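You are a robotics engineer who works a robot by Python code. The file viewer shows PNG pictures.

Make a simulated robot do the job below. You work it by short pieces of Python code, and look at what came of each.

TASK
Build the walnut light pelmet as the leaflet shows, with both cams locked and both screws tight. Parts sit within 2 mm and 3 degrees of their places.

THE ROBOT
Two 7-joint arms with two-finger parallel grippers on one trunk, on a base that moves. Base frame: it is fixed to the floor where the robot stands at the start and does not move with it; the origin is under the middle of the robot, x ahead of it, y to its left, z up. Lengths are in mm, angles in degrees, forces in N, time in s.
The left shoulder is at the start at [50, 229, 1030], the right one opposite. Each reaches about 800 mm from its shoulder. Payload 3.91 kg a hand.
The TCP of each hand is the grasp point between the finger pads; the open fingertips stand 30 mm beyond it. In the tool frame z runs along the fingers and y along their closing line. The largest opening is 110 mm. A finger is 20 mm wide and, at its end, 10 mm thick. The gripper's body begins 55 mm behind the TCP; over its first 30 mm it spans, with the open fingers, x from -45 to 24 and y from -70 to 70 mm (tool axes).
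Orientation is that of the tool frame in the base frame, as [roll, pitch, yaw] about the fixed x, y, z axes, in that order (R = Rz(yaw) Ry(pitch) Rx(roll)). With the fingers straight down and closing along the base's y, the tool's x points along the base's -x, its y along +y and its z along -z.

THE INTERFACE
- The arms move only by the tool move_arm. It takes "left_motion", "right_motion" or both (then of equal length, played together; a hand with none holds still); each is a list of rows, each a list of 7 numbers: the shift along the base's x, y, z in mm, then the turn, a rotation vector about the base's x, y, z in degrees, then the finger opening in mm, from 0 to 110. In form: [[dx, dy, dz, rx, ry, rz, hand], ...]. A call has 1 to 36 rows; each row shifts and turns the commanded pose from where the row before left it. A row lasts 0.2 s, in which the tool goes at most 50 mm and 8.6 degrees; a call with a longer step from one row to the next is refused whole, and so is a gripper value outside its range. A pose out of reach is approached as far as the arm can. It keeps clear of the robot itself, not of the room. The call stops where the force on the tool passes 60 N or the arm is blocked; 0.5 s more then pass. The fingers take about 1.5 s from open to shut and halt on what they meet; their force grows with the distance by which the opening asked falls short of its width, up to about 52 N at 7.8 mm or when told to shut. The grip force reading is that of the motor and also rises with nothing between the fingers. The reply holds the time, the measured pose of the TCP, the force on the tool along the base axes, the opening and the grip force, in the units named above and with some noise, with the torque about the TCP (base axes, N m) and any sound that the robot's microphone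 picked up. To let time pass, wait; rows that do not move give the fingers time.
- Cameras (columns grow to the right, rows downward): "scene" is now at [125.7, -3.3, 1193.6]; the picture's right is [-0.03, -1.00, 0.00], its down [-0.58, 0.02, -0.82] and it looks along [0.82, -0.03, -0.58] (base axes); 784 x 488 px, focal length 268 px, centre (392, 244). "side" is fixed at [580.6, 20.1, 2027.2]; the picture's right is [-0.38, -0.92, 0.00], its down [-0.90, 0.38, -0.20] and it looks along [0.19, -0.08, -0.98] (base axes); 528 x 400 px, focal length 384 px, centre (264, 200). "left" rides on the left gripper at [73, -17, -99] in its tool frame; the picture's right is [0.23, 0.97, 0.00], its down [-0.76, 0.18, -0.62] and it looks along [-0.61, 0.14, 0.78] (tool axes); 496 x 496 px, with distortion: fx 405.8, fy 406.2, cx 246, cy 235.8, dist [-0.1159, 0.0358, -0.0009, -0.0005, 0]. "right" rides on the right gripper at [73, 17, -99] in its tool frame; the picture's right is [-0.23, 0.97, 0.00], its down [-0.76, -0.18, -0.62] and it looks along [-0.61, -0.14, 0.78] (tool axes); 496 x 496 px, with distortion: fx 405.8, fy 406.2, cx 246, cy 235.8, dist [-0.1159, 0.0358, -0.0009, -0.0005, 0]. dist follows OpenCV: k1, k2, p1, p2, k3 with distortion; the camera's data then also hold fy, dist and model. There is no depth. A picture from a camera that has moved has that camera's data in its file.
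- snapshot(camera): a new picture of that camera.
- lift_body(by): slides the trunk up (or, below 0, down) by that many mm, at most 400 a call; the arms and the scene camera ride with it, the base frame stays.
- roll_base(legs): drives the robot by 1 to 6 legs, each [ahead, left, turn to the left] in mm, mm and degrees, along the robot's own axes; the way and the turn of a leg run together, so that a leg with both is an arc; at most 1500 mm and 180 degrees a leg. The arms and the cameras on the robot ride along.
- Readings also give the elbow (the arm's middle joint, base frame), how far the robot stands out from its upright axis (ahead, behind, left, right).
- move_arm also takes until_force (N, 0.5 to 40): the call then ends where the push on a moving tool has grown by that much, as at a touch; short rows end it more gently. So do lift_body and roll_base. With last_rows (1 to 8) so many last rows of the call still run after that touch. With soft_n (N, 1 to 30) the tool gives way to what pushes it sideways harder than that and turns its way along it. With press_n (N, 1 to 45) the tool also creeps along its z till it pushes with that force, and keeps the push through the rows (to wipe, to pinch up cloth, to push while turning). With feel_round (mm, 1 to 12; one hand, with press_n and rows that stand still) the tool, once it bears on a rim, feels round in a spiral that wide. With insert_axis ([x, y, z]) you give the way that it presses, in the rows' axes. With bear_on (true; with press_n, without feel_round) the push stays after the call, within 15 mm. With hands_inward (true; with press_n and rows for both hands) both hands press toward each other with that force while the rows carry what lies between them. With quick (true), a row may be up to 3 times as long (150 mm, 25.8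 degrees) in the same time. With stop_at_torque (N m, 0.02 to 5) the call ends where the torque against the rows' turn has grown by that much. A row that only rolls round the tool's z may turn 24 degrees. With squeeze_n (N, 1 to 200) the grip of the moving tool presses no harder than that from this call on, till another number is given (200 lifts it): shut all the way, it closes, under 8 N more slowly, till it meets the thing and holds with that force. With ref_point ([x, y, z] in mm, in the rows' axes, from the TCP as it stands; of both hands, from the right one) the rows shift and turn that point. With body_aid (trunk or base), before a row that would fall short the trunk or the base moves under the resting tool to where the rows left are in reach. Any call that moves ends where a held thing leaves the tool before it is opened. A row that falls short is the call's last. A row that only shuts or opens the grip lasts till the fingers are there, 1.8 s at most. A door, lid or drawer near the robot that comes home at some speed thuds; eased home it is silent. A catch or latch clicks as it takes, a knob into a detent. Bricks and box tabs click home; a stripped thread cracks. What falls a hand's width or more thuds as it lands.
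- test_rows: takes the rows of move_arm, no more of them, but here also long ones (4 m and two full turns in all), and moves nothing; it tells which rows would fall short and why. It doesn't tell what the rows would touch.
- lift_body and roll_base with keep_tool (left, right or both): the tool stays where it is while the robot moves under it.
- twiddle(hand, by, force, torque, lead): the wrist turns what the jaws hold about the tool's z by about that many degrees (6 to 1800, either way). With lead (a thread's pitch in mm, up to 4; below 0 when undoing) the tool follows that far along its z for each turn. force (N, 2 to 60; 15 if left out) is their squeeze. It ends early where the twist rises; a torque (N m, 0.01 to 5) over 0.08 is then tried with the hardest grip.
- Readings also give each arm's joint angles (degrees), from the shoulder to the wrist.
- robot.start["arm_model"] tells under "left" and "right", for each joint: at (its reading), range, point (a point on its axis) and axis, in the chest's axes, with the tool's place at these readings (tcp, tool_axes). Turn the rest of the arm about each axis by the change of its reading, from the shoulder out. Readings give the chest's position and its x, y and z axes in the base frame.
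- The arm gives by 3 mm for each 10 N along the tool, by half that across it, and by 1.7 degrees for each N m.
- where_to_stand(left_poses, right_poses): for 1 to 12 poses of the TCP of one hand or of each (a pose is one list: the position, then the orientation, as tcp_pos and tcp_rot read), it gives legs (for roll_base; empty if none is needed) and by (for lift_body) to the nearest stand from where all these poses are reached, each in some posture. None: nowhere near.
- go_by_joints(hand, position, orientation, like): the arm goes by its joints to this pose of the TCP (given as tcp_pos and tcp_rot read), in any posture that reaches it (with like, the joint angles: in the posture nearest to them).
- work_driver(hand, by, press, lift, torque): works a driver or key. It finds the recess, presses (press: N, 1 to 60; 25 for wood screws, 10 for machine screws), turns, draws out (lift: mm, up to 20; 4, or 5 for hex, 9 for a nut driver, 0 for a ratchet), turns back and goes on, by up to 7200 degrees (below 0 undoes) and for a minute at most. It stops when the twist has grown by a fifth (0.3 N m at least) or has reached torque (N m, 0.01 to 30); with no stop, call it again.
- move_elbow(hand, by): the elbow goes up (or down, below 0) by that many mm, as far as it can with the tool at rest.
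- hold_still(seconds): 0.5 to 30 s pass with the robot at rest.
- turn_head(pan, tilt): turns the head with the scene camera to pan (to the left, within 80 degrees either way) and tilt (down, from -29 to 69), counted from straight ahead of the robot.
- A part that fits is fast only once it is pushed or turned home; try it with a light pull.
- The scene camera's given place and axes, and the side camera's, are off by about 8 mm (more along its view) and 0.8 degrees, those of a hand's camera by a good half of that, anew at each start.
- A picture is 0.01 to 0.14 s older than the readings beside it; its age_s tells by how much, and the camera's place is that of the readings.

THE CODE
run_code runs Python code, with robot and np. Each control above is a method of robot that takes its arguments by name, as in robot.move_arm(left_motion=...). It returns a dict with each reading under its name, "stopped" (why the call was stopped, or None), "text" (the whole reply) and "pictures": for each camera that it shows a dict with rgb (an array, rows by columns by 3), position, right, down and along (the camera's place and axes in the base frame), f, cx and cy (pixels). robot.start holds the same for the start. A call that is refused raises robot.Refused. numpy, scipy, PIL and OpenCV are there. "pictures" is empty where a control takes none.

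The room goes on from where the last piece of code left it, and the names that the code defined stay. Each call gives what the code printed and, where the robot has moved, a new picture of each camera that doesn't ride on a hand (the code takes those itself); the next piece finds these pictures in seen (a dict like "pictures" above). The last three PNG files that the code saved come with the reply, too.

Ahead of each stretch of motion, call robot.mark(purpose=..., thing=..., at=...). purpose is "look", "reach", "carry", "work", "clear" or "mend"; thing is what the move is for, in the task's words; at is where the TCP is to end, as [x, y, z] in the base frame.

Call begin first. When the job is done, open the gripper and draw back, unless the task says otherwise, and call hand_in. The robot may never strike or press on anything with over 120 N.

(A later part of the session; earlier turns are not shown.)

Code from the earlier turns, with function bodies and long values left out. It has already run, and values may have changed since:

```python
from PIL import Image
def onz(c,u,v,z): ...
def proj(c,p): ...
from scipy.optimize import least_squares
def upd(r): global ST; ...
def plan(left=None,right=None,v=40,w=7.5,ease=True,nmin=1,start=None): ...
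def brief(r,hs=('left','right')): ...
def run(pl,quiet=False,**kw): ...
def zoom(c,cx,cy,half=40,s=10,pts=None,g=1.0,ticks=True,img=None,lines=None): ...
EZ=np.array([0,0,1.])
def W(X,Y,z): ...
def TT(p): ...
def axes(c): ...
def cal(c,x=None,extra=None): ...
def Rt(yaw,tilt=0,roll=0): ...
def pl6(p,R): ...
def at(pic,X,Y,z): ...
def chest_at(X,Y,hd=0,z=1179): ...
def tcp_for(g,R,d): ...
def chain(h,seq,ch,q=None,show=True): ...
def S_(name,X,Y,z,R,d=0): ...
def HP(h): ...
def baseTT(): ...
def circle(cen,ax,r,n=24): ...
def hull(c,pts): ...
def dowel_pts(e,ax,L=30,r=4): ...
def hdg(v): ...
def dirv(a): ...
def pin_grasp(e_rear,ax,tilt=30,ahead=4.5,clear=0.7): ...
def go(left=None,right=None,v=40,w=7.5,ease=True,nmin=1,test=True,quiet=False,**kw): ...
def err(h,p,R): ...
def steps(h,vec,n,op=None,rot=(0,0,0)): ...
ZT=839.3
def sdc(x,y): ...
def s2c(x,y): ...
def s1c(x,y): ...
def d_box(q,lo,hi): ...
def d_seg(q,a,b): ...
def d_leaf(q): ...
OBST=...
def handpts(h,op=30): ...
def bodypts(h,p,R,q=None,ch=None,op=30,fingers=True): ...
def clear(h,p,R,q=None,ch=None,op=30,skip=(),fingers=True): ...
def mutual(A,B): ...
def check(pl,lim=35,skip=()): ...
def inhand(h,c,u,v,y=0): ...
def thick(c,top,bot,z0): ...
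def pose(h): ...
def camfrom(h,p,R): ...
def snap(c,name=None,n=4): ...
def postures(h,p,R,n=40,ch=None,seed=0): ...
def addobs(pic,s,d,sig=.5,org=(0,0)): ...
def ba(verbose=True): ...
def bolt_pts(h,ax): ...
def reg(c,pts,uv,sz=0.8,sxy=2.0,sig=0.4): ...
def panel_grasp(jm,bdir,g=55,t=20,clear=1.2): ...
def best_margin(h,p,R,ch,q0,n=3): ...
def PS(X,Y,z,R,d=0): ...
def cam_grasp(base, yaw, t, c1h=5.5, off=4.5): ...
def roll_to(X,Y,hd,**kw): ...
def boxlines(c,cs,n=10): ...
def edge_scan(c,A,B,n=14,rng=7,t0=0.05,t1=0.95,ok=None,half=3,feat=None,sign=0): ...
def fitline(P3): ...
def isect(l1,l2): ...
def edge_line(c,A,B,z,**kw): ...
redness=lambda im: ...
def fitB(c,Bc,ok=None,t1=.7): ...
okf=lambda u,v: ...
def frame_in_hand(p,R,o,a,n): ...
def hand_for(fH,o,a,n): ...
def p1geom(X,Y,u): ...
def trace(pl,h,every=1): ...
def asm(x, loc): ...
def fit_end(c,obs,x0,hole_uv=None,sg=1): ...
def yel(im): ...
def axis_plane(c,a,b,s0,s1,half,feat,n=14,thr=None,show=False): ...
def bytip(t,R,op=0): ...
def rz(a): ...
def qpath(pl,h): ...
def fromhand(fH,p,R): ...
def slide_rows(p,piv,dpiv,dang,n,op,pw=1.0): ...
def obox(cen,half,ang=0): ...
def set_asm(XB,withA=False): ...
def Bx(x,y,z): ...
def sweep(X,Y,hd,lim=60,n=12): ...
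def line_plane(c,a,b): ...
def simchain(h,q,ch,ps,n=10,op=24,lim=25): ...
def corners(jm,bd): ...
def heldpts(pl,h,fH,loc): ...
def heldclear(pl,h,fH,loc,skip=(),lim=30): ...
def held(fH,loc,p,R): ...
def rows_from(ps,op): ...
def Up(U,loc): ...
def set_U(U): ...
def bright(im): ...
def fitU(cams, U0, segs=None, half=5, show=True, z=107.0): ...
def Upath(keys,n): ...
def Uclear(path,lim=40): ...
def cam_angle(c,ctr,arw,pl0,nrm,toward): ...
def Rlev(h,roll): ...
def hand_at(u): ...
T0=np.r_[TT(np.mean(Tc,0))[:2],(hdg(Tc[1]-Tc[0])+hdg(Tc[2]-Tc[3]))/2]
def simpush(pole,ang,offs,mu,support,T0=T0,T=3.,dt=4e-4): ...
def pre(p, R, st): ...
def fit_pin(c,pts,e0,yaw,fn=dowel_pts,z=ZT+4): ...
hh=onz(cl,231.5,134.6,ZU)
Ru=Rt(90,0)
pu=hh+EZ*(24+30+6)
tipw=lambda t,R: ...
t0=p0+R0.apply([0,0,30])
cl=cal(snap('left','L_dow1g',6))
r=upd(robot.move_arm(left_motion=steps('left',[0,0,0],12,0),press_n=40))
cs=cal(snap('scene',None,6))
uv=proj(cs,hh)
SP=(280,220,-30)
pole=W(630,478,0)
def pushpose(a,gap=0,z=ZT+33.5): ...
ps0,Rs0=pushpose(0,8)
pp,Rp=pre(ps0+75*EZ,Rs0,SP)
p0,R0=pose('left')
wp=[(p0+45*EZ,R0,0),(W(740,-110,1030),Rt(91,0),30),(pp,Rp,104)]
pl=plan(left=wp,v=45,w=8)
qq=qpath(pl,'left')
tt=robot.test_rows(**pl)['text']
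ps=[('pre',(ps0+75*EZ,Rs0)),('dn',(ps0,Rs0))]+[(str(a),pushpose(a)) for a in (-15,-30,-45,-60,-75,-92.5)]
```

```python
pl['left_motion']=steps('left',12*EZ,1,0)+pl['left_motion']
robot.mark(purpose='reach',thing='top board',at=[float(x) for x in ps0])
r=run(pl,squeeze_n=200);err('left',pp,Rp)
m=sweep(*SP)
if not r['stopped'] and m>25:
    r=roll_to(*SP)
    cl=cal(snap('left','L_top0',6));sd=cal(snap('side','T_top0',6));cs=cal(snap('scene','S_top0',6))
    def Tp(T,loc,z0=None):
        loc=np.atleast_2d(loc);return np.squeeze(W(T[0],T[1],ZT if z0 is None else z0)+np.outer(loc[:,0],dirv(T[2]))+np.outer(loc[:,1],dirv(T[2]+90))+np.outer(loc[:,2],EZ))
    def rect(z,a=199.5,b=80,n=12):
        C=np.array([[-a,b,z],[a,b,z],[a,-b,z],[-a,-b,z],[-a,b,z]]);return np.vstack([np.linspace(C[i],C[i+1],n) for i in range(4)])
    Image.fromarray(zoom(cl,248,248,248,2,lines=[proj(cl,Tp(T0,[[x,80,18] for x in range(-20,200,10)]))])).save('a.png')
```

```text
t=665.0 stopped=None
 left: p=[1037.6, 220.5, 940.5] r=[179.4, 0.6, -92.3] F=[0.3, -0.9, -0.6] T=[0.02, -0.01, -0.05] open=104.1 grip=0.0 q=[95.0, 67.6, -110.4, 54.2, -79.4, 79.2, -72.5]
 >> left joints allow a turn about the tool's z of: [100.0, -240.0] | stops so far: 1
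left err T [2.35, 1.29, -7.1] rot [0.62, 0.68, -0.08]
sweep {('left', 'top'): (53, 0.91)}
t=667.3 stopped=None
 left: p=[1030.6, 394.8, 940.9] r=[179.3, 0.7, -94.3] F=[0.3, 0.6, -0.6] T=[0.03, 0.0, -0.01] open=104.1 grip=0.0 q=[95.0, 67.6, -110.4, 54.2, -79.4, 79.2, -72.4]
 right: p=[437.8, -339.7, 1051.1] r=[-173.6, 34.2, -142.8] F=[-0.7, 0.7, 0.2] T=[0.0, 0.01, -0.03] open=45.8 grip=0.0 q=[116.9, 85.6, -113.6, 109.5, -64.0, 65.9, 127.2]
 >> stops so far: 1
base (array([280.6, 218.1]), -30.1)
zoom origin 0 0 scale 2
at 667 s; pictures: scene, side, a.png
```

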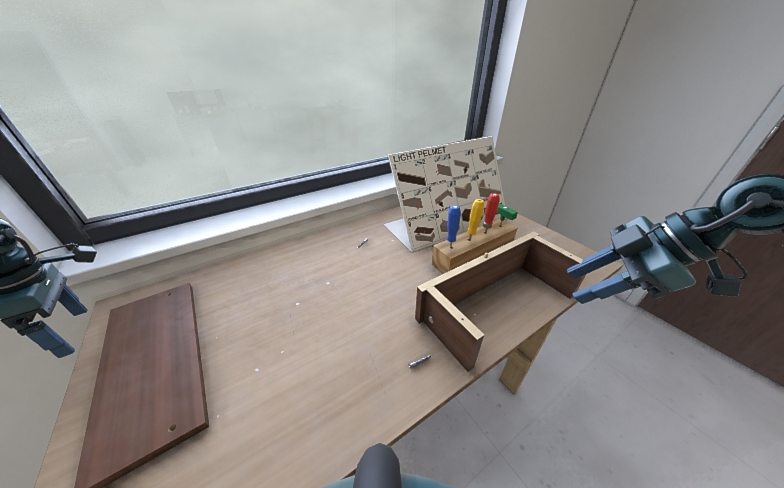

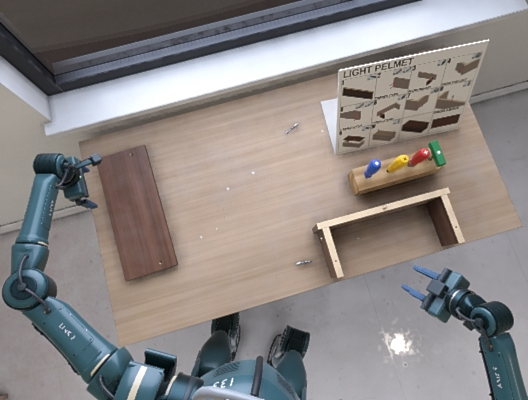

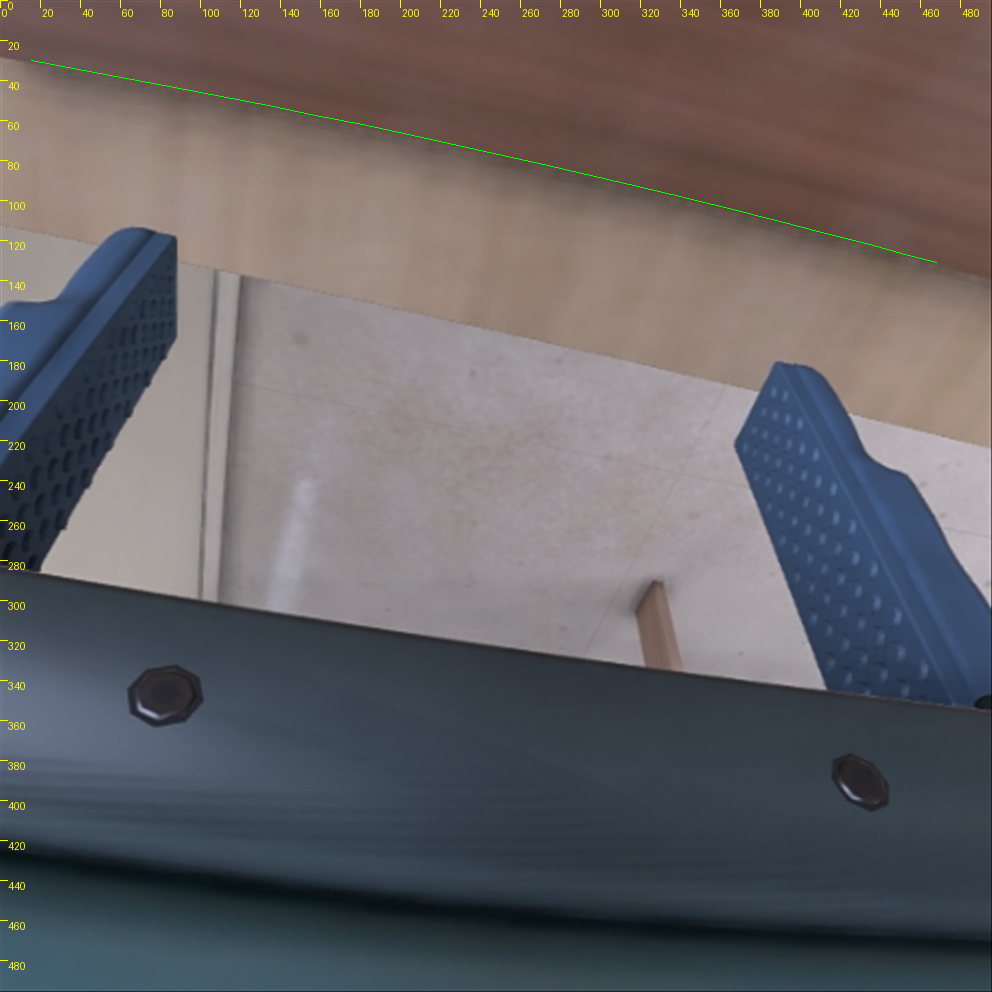

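```python
zp=ZT+36.5
ps0,Rs0=pushpose(0,7,zp)
r=go(left=[(ps0,Rs0,104)],v=25,nmin=4);err('left',ps0,Rs0)
p0,R0=pose('left');dz=p0[2]-zp;print('dz',dz)
if not r['stopped'] and abs(r['left_ft_force'][2])<3:
    robot.mark(purpose='work',thing='top board',at=[float(x) for x in pushpose(-92.5,0,zp)[0]])
    wp=[pushpose(0,0,zp)+(104,)]+[pushpose(a,0,zp)+(104,) for a in np.linspace(-4,-60,15)]
    pl=plan(left=wp,v=26,w=5);print(qpath(pl,'left'),len(pl['left_motion']))
    r=run(pl);err('left',*pushpose(-60,0,zp))
    sd=cal(snap('side','T_top1',6));cs=cal(snap('scene','S_top1',6))
    def Tarc(a):
        c=TT(pole+rz(a).apply(W(T0[0],T0[1],0)-pole));return np.array([c[0],c[1],T0[2]+a])
    Image.fromarray(zoom(sd,200,240,130,4,lines=[proj(sd,Tp(Tarc(-60),rect(18)))])).save('a.png')
```

```text
t=668.4 stopped=None
 left: p=[1030.7, 395.2, 876.4] r=[179.9, 0.2, -94.1] F=[-0.2, 0.2, -0.4] T=[-0.02, -0.01, -0.02] open=104.1 grip=0.1 q=[85.2, 65.2, -109.9, 50.6, -75.7, 70.3, -74.3]
 >> left joints allow a turn about the tool's z of: [90.0, -250.0] | stops so far: 1
left err T [-0.14, 1.16, 0.09] rot [0.18, 0.04, -0.12]
dz 0.09362189146213495
{'err': np.float64(0.0), 'minq6': 68, 'maxstep': 3, 'margin': 35, 'end': [90, 45, -112, 91, -90, 68, -71]} 17
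t=672.2 stopped=None
 left: p=[838.1, 93.0, 875.2] r=[-179.8, 0.1, -153.9] F=[1.9, 0.2, 0.6] T=[0.02, -0.09, -0.04] open=104.1 grip=0.0 q=[91.2, 45.1, -112.5, 92.0, -90.1, 68.2, -70.4]
 >> left joints allow a turn about the tool's z of: [100.0, -240.0] | stops so far: 1
left err T [-2.47, -1.09, -0.2] rot [-0.12, -0.18, 0.14]
zoom origin 70 110 scale 4
at 672 s; pictures: scene, side, a.png
```

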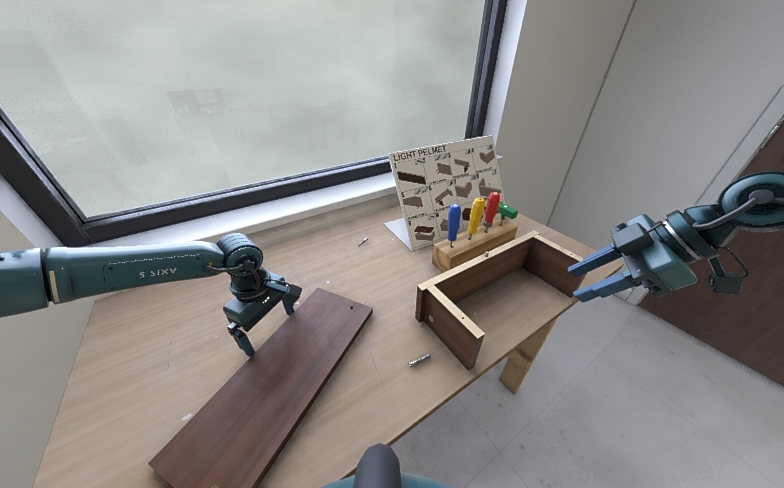

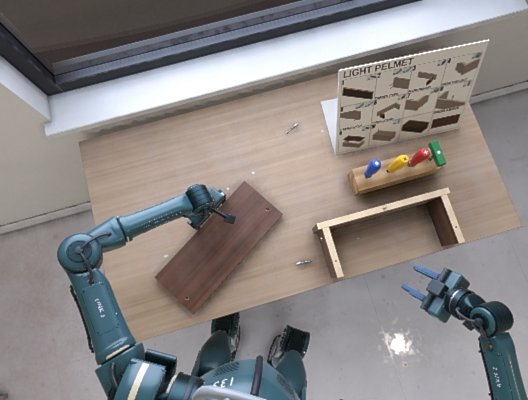

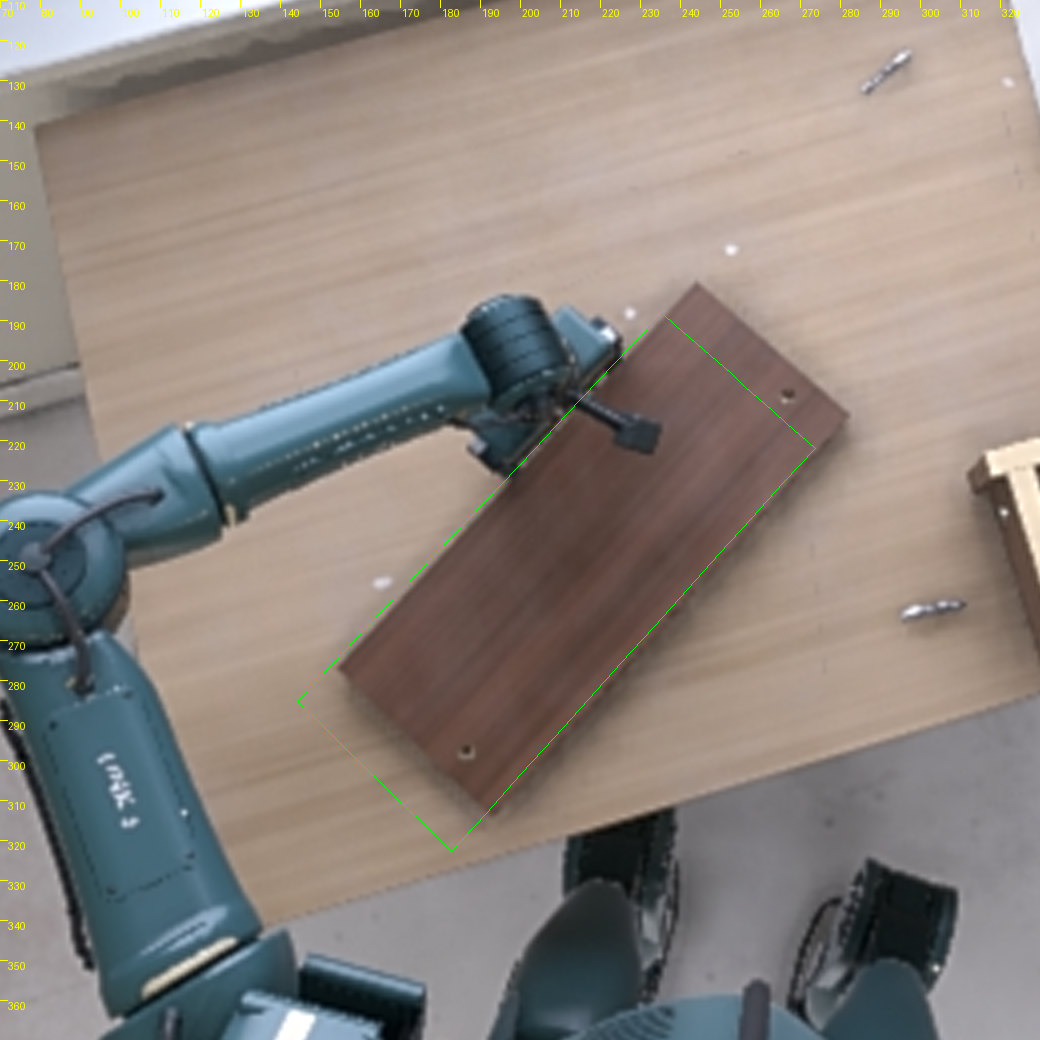

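```python
def fitT(c,uvs,T,z=18,z0=None):
    loc=np.array([[-199.5,80,z],[199.5,80,z],[199.5,-80,z],[-199.5,-80,z]])
    s=least_squares(lambda x:(proj(c,Tp(x,loc,z0))-np.array(uvs)).ravel(),T);print('T',np.round(s.x,1),np.round(s.fun,1));return s.x
T1=fitT(sd,[(154.75,277),(244.25,180.75),(282.5,213.25),(193,313)],Tarc(-60));print(Tarc(-60))
p0,R0=pose('left');l=rz(-T1[2]).apply(TT(p0)-[T1[0],T1[1],0]);print('hand in board',l)
for mu in (0.05,0.15,0.25,0.4):
    for sup in ('corner','grid'):
        print(mu,sup,simpush((630,478),-60,(33,147),mu,sup,T0=T0))
```

```text
T [718.3 181.4 -57.3] [-0.3 -0.3  0.  -0.6  0.1  0.1  0.2  0.7]
[700.7 215.4 -57.5]
hand in board [ 51.9  90.5 875.6]
0.05 corner [742.0, 151.0, -57.0]
0.05 grid [739.0, 155.0, -58.0]
0.15 corner [728.0, 172.0, -57.0]
0.15 grid [727.0, 174.0, -58.0]
0.25 corner [717.0, 190.0, -57.0]
0.25 grid [716.0, 191.0, -58.0]
0.4 corner [708.0, 205.0, -57.0]
0.4 grid [707.0, 206.0, -58.0]
at 672 s; pictures: none, as the robot has not moved
```

```python
def sim2(Ts,T1,cA,cB,muA,muB,support,T=3.,dt=4e-4):
    sp=np.array([[x,y] for x in (-199.5,199.5) for y in (-80,80)]) if support=='corner' else np.array([[x,y] for x in np.linspace(-166,166,6) for y in (-53,0,53)])
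    sp=sp/1000;m=.75;I=m*(.399**2+.16**2)/12;x=np.r_[T1[:2]/1000,np.radians(T1[2])];v=np.zeros(3);Ts=np.array(Ts);ss=np.linspace(0,1,len(Ts))
    def r2(a):return np.array([[np.cos(a),-np.sin(a)],[np.sin(a),np.cos(a)]])
    C=np.array([cA,cB])/1000;fp=C@r2(x[2]).T+x[:2];dmin=1e9;dev=0
    for i in range(int(T/dt)):
        s=(i+1)*dt/T;s=s*s*(3-2*s);t=[np.interp(s,ss,Ts[:,k]) for k in range(3)];fn=C@r2(np.radians(t[2])).T+np.array(t[:2])/1000;vf=(fn-fp)/dt;fp=fn;Rm=r2(x[2]);F=np.zeros(3)
        r_=sp@Rm.T
        # the part beyond the table edge bears on the edge instead
        w=r_+x[:2];r_[:,0]=np.maximum(w[:,0],.510)-x[0]
        A=np.c_[np.ones(len(sp)),r_].T;N_=np.maximum(np.linalg.lstsq(A,[7.4,0,0],rcond=None)[0],0) if i%50==0 else N_
        vv=v[:2]+v[2]*np.c_[-r_[:,1],r_[:,0]];ff=-vv/np.sqrt((vv**2).sum(1)+1e-5)[:,None]*.33*N_[:,None];F+=np.r_[ff.sum(0),(r_[:,0]*ff[:,1]-r_[:,1]*ff[:,0]).sum()]
        for k in range(2):
            rr=fn[k]-x[:2];l=Rm.T@rr;rel=Rm.T@(vf[k]-v[:2]-v[2]*np.array([-rr[1],rr[0]]));px,py=.1995-l[0],.08-l[1]
            if px>0 and py>0:
                if py<px: N=max(0,5000*py-30*rel[1]);f=Rm@np.array([muA*N*rel[0]/np.sqrt(rel[0]**2+1e-5),-N])
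                else: N=max(0,5000*px-30*rel[0]);f=Rm@np.array([-N,muB*N*rel[1]/np.sqrt(rel[1]**2+1e-5)])
                F+=np.r_[f,rr[0]*f[1]-rr[1]*f[0]]
        v+=F/[m,m,I]*dt;x+=v*dt
        if i%25==0:
            l=np.abs(Rm.T@(np.array([.6005,-.024])-x[:2]))-[.1995,.08];dmin=min(dmin,np.linalg.norm(np.maximum(l,0))*1000-5);dev=max(dev,abs(np.degrees(x[2])-t[2]))
    return np.round(np.r_[x[:2]*1000,np.degrees(x[2]),dmin,dev]).tolist()
for Yt in (215,240,270):
    Ts=[T1,np.array([550,Yt,-90])]
    for muB in (.21,.8):
        for sup in ('corner','grid'):
            print(Yt,muB,sup,sim2(Ts,T1,(91,80),(199.5,57),.21,muB,sup))
print(TT(onz(sd,0,396,0)))
```

```text
215 0.21 corner [546.0, 212.0, -87.0, 1.0, 4.0]
215 0.21 grid [562.0, 222.0, -97.0, 7.0, 7.0]
215 0.8 corner [549.0, 214.0, -89.0, 3.0, 2.0]
215 0.8 grid [558.0, 220.0, -95.0, 6.0, 5.0]
240 0.21 corner [541.0, 234.0, -84.0, 12.0, 6.0]
240 0.21 grid [556.0, 243.0, -93.0, 18.0, 3.0]
240 0.8 corner [546.0, 237.0, -87.0, 15.0, 3.0]
240 0.8 grid [553.0, 242.0, -92.0, 18.0, 2.0]
270 0.21 corner [535.0, 260.0, -80.0, 28.0, 10.0]
270 0.21 grid [549.0, 269.0, -89.0, 31.0, 2.0]
270 0.8 corner [543.0, 265.0, -86.0, 30.0, 4.0]
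270 0.8 grid [550.0, 270.0, -90.0, 32.0, 1.0]
[ 398.8 1458.7    0. ]
at 672 s; pictures: none, as the robot has not moved
```

```python
def hb(T,x,y,phi,op=104): 
    p=Tp(T,[x,y,0]);p[2]=zp;return p,Rt(T[2]+90-phi,0),op
Tend=np.array([550,255,-90.])
def Tpath(s):
    T=T1+(Tend-T1)*s;T[1]+=14*np.sin(np.pi*s);return T
for sup in ('corner','grid'):
    for muB in (.21,.8): print(sim2([Tpath(s) for s in np.linspace(0,1,11)],T1,(97.8,80),(199.5,58.4),.21,muB,sup))
wp=[hb(T1,62,96,0),hb(T1,150,96,0),hb(T1,158,92,4),hb(T1,157,83,12),hb(T1,151,79.5,12)]
pl1=plan(left=wp,v=24,w=5);print(qpath(pl1,'left'),len(pl1['left_motion']))
robot.mark(purpose='reach',thing='top board',at=[float(x) for x in wp[-1][0]])
r=run(pl1);err('left',*wp[-1][:2])
sd=cal(snap('side',None,6));cs=cal(snap('scene',None,6));cl=cal(snap('left',None,6))
uv=proj(cs,Tp(T1,[150,80,10]));Image.fromarray(zoom(cs,uv[0],uv[1],60,8,lines=[proj(cs,Tp(T1,rect(18)))])).save('a.png')
Image.fromarray(zoom(cl,248,248,248,2,lines=[proj(cl,Tp(T1,[[x,80,18] for x in np.linspace(60,199.5,10)]+[[199.5,y,18] for y in np.linspace(80,20,10)]))])).save('b.png')
```

```text
[537.0, 247.0, -82.0, 31.0, 9.0]
[544.0, 251.0, -86.0, 34.0, 4.0]
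[553.0, 257.0, -92.0, 36.0, 3.0]
[555.0, 258.0, -93.0, 38.0, 3.0]
{'err': np.float64(0.0), 'minq6': 68, 'maxstep': 8, 'margin': 34, 'end': [87, 27, -108, 66, -84, 71, -91]} 9
t=674.4 stopped=None
 left: p=[873.3, -2.5, 876.2] r=[179.8, -0.1, -165.9] F=[-0.1, -0.7, -0.7] T=[0.01, 0.01, 0.02] open=104.1 grip=0.1 q=[87.3, 26.3, -108.6, 64.6, -83.4, 71.2, -91.7]
 >> left joints allow a turn about the tool's z of: [80.0, -270.0] | stops so far: 1
left err T [1.24, 0.03, -0.72] rot [0.14, 0.16, -0.15]
zoom origin 246 243 scale 8
zoom origin 0 0 scale 2
at 674 s; pictures: scene, side, a.png, b.png
```

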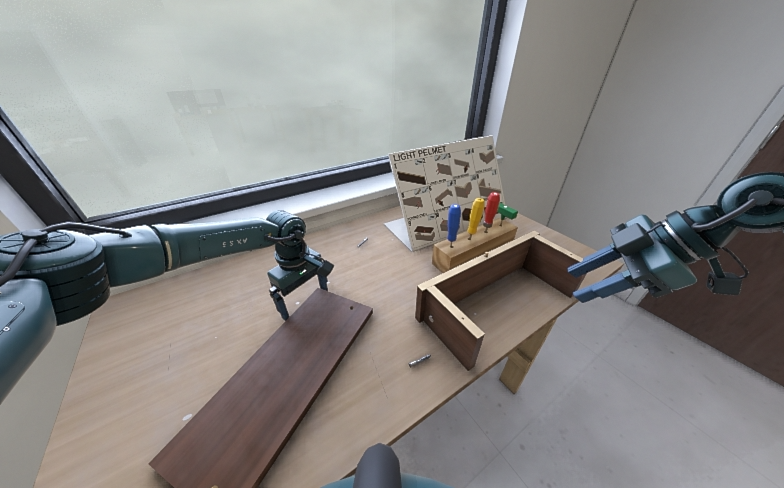

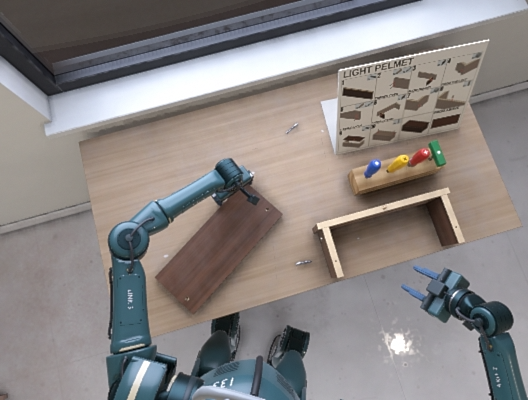

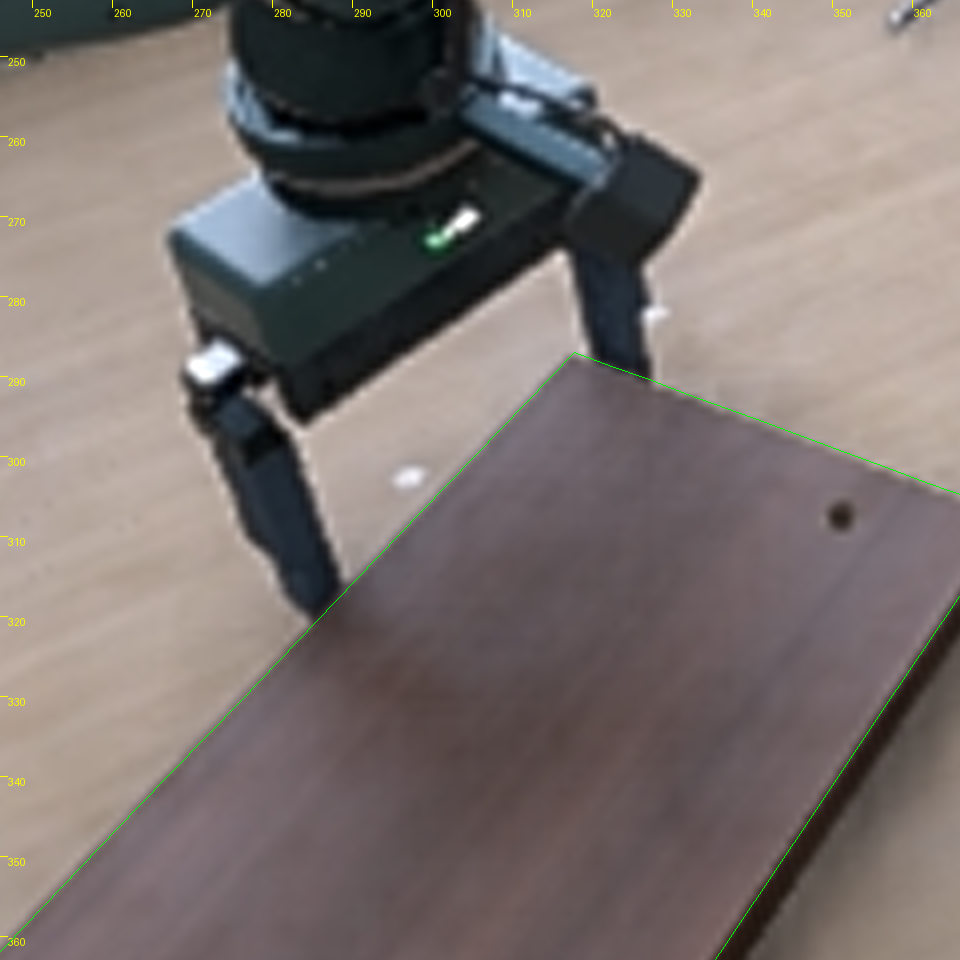

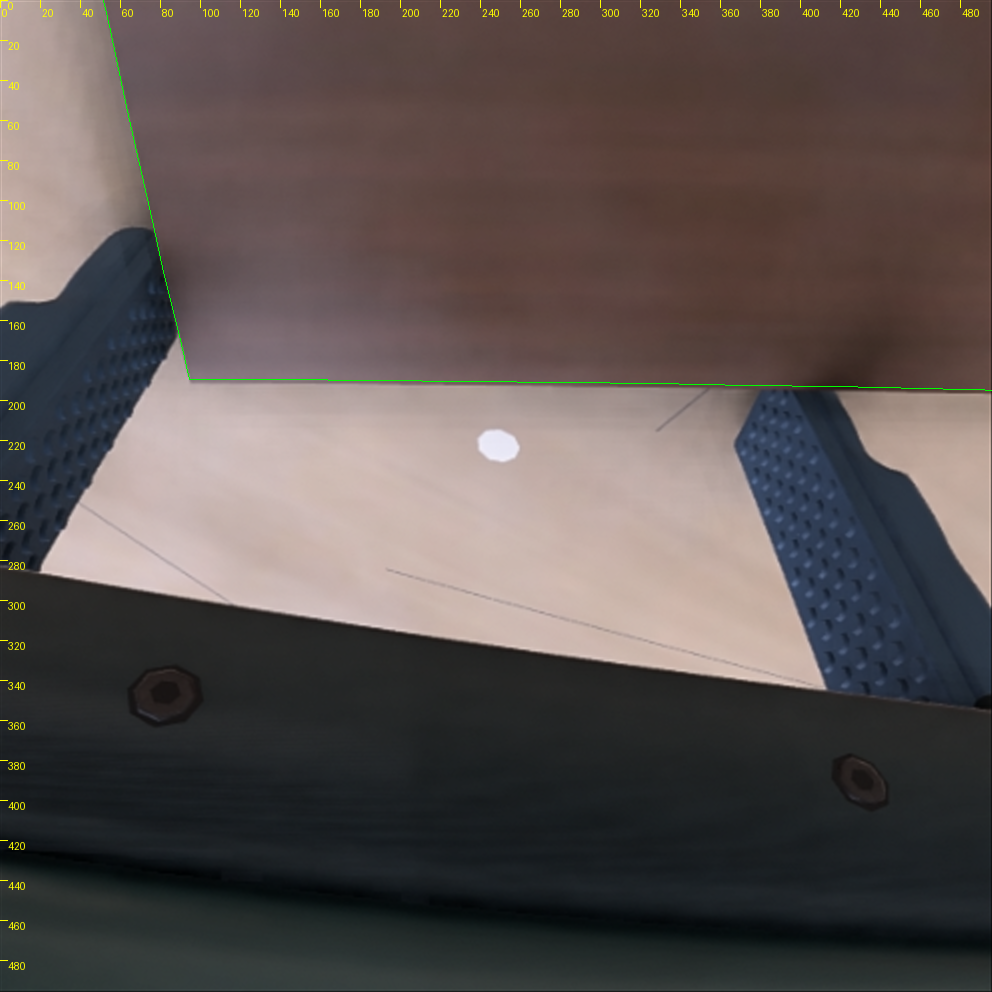

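```python
robot.mark(purpose='work',thing='top board',at=[float(x) for x in hb(Tend,150.7,79,12)[0]])
wp=[hb(Tpath(s),150.7,79,12) for s in np.linspace(0,.75,10)]
pl1=plan(left=wp,v=22,w=4);print(qpath(pl1,'left'),len(pl1['left_motion']))
r=run(pl1);err('left',*wp[-1][:2])
sd=cal(snap('side',None,6));cs=cal(snap('scene',None,6));cl=cal(snap('left',None,6));Te=Tpath(.75);print(Te)
Image.fromarray(zoom(sd,215,290,110,4.5,lines=[proj(sd,Tp(Te,rect(18)))])).save('a.png')
```

```text
{'err': np.float64(0.0), 'minq6': 68, 'maxstep': 6, 'margin': 34, 'end': [91, 32, -113, 106, -95, 68, -79]} 11
t=677.0 stopped=None
 left: p=[700.9, 28.8, 876.0] r=[179.9, -0.1, 169.7] F=[2.1, -0.8, 1.1] T=[-0.01, -0.06, -0.1] open=104.4 grip=0.9 q=[90.6, 31.8, -112.5, 105.5, -95.6, 68.6, -79.0]
 >> left joints allow a turn about the tool's z of: [90.0, -250.0] | stops so far: 1
left err T [0.5, -0.44, 0.22] rot [0.11, 0.14, -0.01]
[592.1 246.5 -81.8]
zoom origin 105 180 scale 4.5
at 677 s; pictures: scene, side, a.png
```

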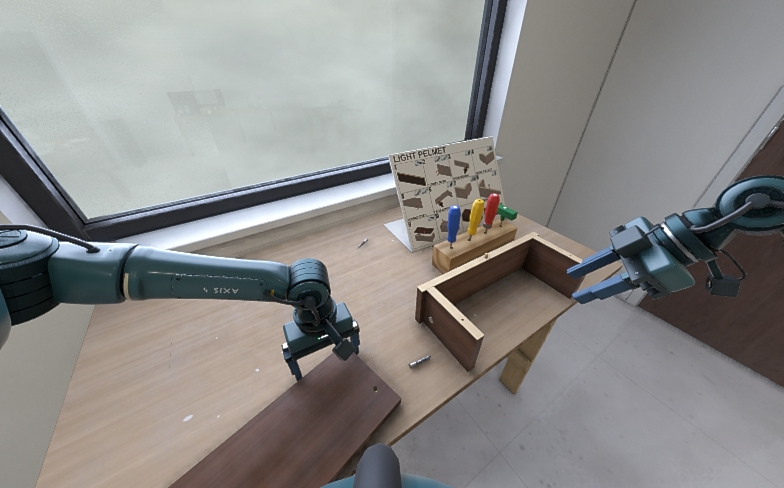

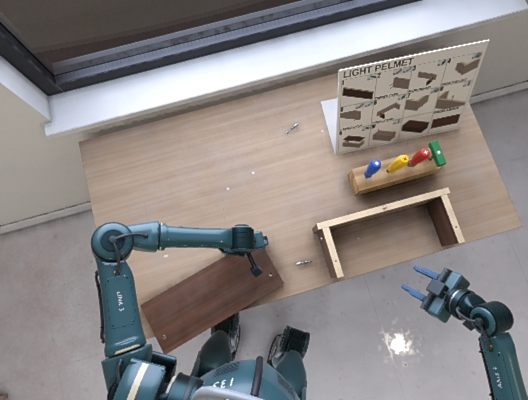

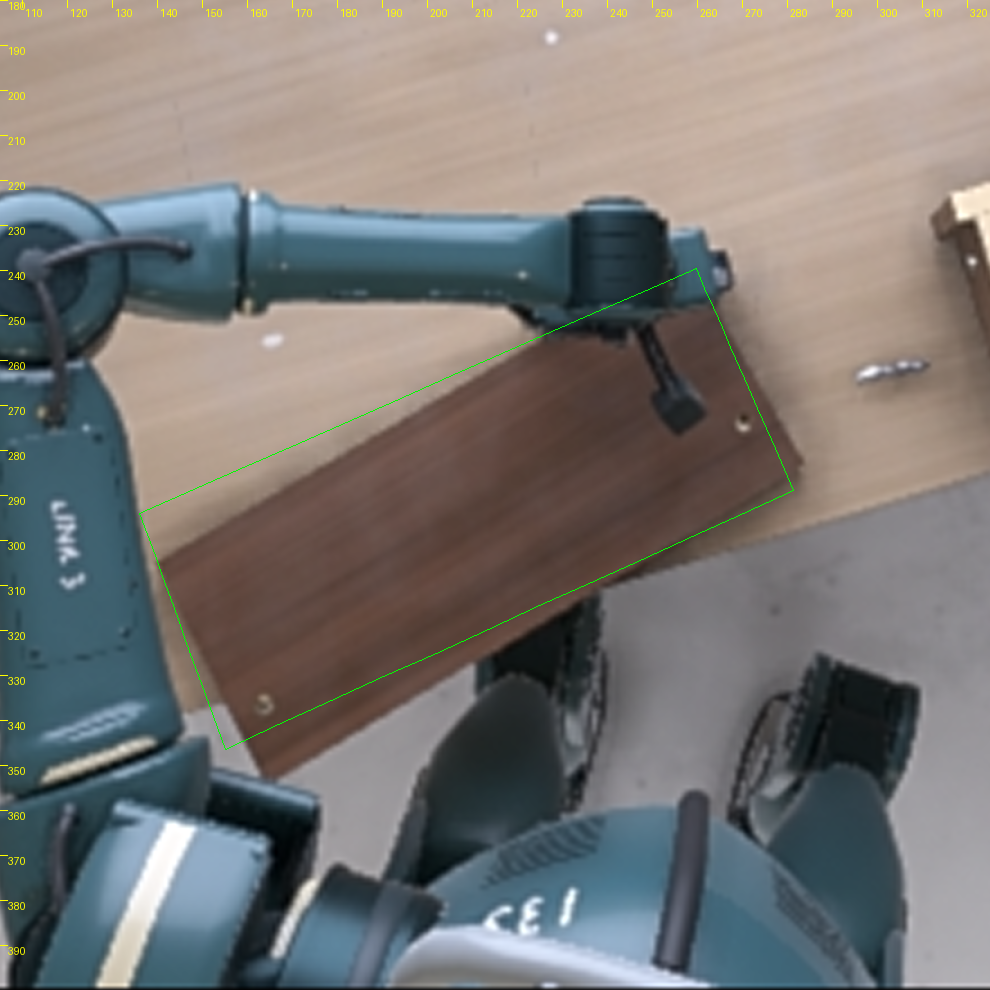

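```python
def fitT(c,uvs,T,idx=(0,1,2,3),z=18,z0=None):
    loc=np.array([[-199.5,80,z],[199.5,80,z],[199.5,-80,z],[-199.5,-80,z]])[list(idx)]
    s=least_squares(lambda x:(proj(c,Tp(x,loc,z0))-np.array(uvs)).ravel(),T);print('T',np.round(s.x,1),np.round(s.fun,1));return s.x
T2=fitT(sd,[(140.1,305.1),(283.2,282.9),(164.6,353.6)],Te,(0,2,3))
p0,R0=pose('left')
for nm,o in (('A',(10,52)),('A2',(10,-52)),('B',(-10,52)),('B2',(-10,-52))):
    q=p0+R0.apply([o[0],o[1],20]);print(nm,np.round(rz(-T2[2]).apply(TT(q)-[T2[0],T2[1],0]),1))
for sup in ('corner','grid'):
    for muB in (.21,.8): print(sup,muB,sim2([Tpath(s) for s in np.linspace(0,.75,11)],T1,(97.8,80),(199.5,58.4),.21,muB,sup))
```

```text
T [584.  238.4 -75.4] [-0.6 -0.6  0.7 -0.3 -0.1  0.8]
A [100.8  78.8 856.1]
A2 [199.5  45.9 856. ]
B [107.1  97.8 856.1]
B2 [205.8  64.9 855.9]
corner 0.21 [579.0, 235.0, -73.0, 31.0, 9.0]
corner 0.8 [585.0, 240.0, -77.0, 34.0, 5.0]
grid 0.21 [590.0, 244.0, -80.0, 36.0, 3.0]
grid 0.8 [592.0, 246.0, -82.0, 38.0, 1.0]
at 677 s; pictures: none, as the robot has not moved
```

```python
for tgt in ([548,230,-90],[548,222,-90],[548,238,-90],[548,215,-90]):
    for sup,muB in (('corner',.4),('corner',.8),('grid',.5)):
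        print(tgt,sup,muB,sim2([T2,np.array(tgt,float)],T2,(100.8,80),(199.5,46),.21,muB,sup,T=1.5))
```

```text
[548, 230, -90] corner 0.4 [543.0, 229.0, -87.0, 51.0, 3.0]
[548, 230, -90] corner 0.8 [543.0, 229.0, -87.0, 51.0, 3.0]
[548, 230, -90] grid 0.5 [549.0, 233.0, -91.0, 51.0, 1.0]
[548, 222, -90] corner 0.4 [543.0, 228.0, -87.0, 50.0, 3.0]
[548, 222, -90] corner 0.8 [543.0, 228.0, -87.0, 50.0, 3.0]
[548, 222, -90] grid 0.5 [551.0, 231.0, -91.0, 49.0, 1.0]
[548, 238, -90] corner 0.4 [542.0, 235.0, -86.0, 54.0, 4.0]
[548, 238, -90] corner 0.8 [542.0, 235.0, -86.0, 54.0, 4.0]
[548, 238, -90] grid 0.5 [548.0, 238.0, -90.0, 54.0, 0.0]
[548, 215, -90] corner 0.4 [543.0, 228.0, -87.0, 50.0, 3.0]
[548, 215, -90] corner 0.8 [543.0, 228.0, -87.0, 50.0, 3.0]
[548, 215, -90] grid 0.5 [551.0, 230.0, -91.0, 49.0, 1.0]
at 677 s; pictures: none, as the robot has not moved
```

```python
p0,R0=pose('left');l=rz(-T2[2]).apply(TT(p0)-[T2[0],T2[1],0]);phi=T2[2]+90-hdg(-R0.apply([1,0,0]));print(l,phi)
Tg=np.array([553,226,-91.])
wp=[hb(T2+(Tg-T2)*s,l[0],l[1],phi) for s in np.linspace(.25,1,4)]
pl1=plan(left=wp,v=12,w=3);print(qpath(pl1,'left'),len(pl1['left_motion']))
r=run(pl1,until_force=6);err('left',*wp[-1][:2])
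sd=cal(snap('side',None,6));cs=cal(snap('scene',None,6))
Image.fromarray(zoom(sd,215,290,110,4.5,lines=[proj(sd,Tp(Tg,rect(18)))])).save('a.png')
print(r['text'])
```

```text
[153.3  71.9 876. ] 18.44957822959193
{'err': np.float64(0.0), 'minq6': 68, 'maxstep': 2, 'margin': 34, 'end': [90, 21, -112, 109, -98, 69, -81]} 9
t=678.3 stopped=stopped in row 3 (left hand): the force on the tool changed by as much as was asked; the commanded pose now lies on the row's line, as far along as the tool got
 left: p=[693.6, 27.1, 876.5] r=[179.8, 0.1, 168.0] F=[-0.1, -1.5, 0.4] T=[-0.04, 0.02, 0.0] open=104.0 grip=0.5 q=[90.5, 30.8, -112.5, 106.1, -96.2, 68.8, -79.0]
 >> left joints allow a turn about the tool's z of: [90.0, -250.0] | stops so far: 1 | stopped in row 3 (left hand): the force on the tool changed by as much as was asked; the commanded pose now lies on the row's line, as far along as the tool got
left err T [64.14, 33.89, 0.74] rot [0.14, -0.16, 13.91]
zoom origin 105 180 scale 4.5
t: 678.3
left_tcp_pos: [693.6, 27.1, 876.5]
left_tcp_rot: [179.8, 0.1, 168.0]
left_ft_force: [-0.1, -1.5, 0.4]
left_wrist_torque: [-0.04, 0.02, 0.0]
left_opening: 104.0
left_finger_force: 0.5
left_joint angles: [90.5, 30.8, -112.5, 106.1, -96.2, 68.8, -79.0]
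left_elbow: [785.7, 289.3, 1178.6]
right_tcp_pos: [437.7, -339.5, 1050.9]
right_tcp_rot: [-173.6, 34.2, -142.8]
right_ft_force: [0.3, 0.0, -0.3]
right_wrist_torque: [0.02, -0.01, -0.02]
right_opening: 45.8
right_finger_force: 0.1
right_joint angles: [116.7, 85.6, -113.7, 109.5, -64.0, 65.7, 127.1]
right_elbow: [51.9, -298.8, 1195.9]
left joints allow a turn about the tool's z of: [90.0, -250.0]
trunk travel left (down, up): [-404.0, 99.0]
robot x, y, heading: [303.4, 185.2, -36.6]
stands out: [467.0, 295.0, 438.0, 596.0]
chest position: [300.0, 185.6, 1183.9]
chest axes: [[0.8026, -0.5965, 0.0], [0.5965, 0.8026, 0.0], [0.0, 0.0, 1.0]]
head pan, tilt: [-1.9, 35.3]
stops so far: 1
stopped in row 3 (left hand): the force on the tool changed by as much as was asked; the commanded pose now lies on the row's line, as far along as the tool got
at 678 s; pictures: scene, side, a.png
```

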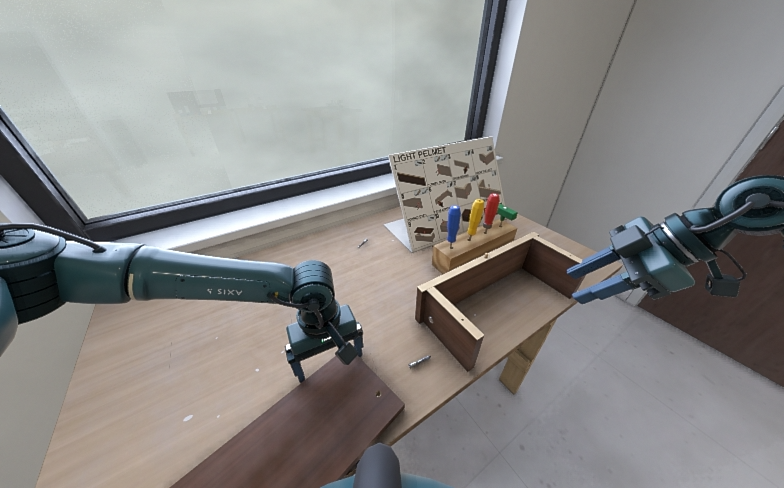

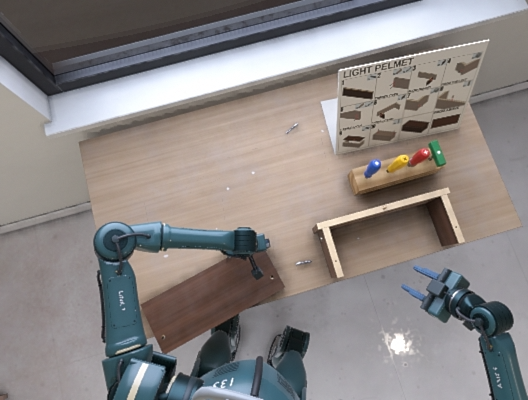

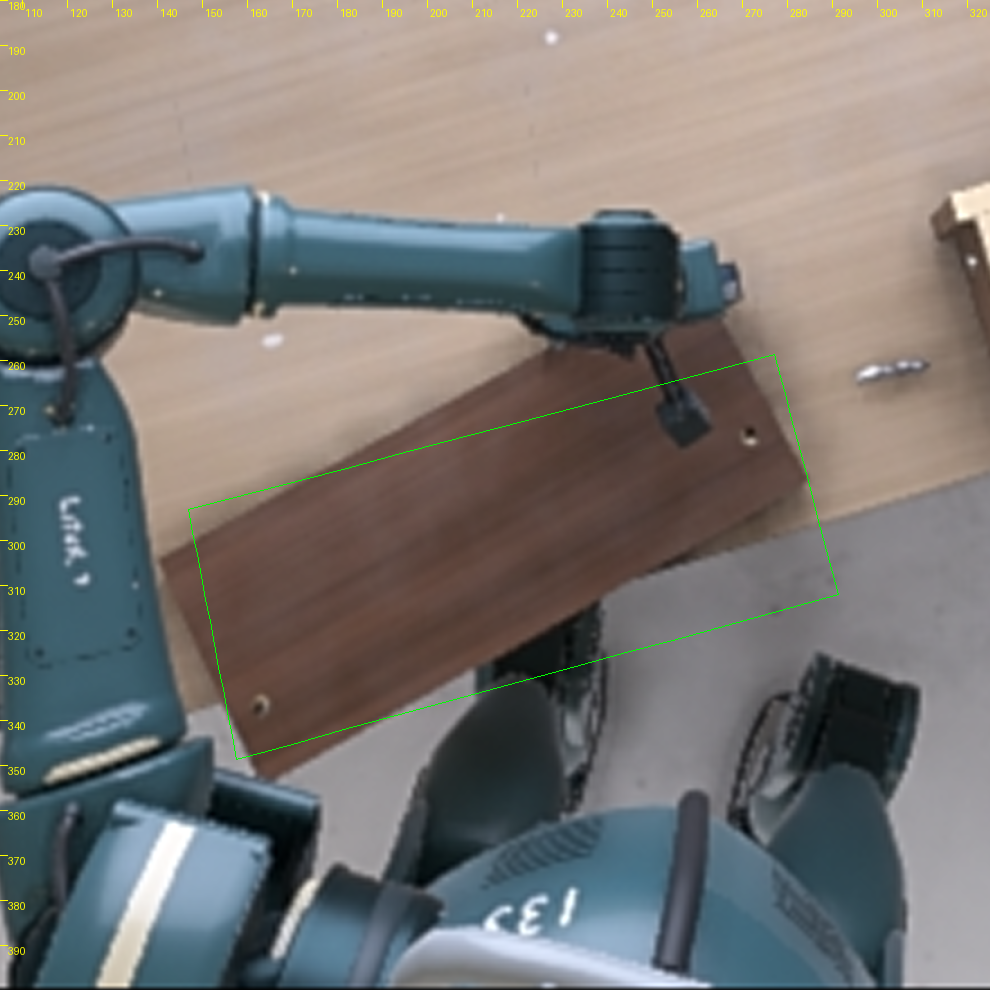

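```python
wp=[hb(T2+(Tg-T2)*s,l[0],l[1],phi) for s in np.linspace(.3,1,4)]
pl1=plan(left=wp,v=12,w=3);print(qpath(pl1,'left'),len(pl1['left_motion']))
r=run(pl1,until_force=14);err('left',*wp[-1][:2])
sd=cal(snap('side',None,6));cs=cal(snap('scene',None,6))
Image.fromarray(zoom(sd,215,290,110,4.5,lines=[proj(sd,Tp(Tg,rect(18)))])).save('a.png')
```

```text
{'err': np.float64(0.0), 'minq6': 69, 'maxstep': 1, 'margin': 34, 'end': [90, 21, -112, 109, -98, 69, -81]} 9
t=681.7 stopped=None
 left: p=[626.6, 0.4, 876.7] r=[-179.6, -0.1, 153.6] F=[2.7, -0.2, 0.2] T=[0.04, -0.08, -0.1] open=104.3 grip=0.6 q=[89.2, 21.7, -111.3, 108.3, -97.8, 69.5, -81.8]
 >> left joints allow a turn about the tool's z of: [90.0, -260.0] | stops so far: 1
left err T [0.17, 0.21, 0.55] rot [-0.26, 0.27, -0.48]
zoom origin 105 180 scale 4.5
at 682 s; pictures: scene, side, a.png
```

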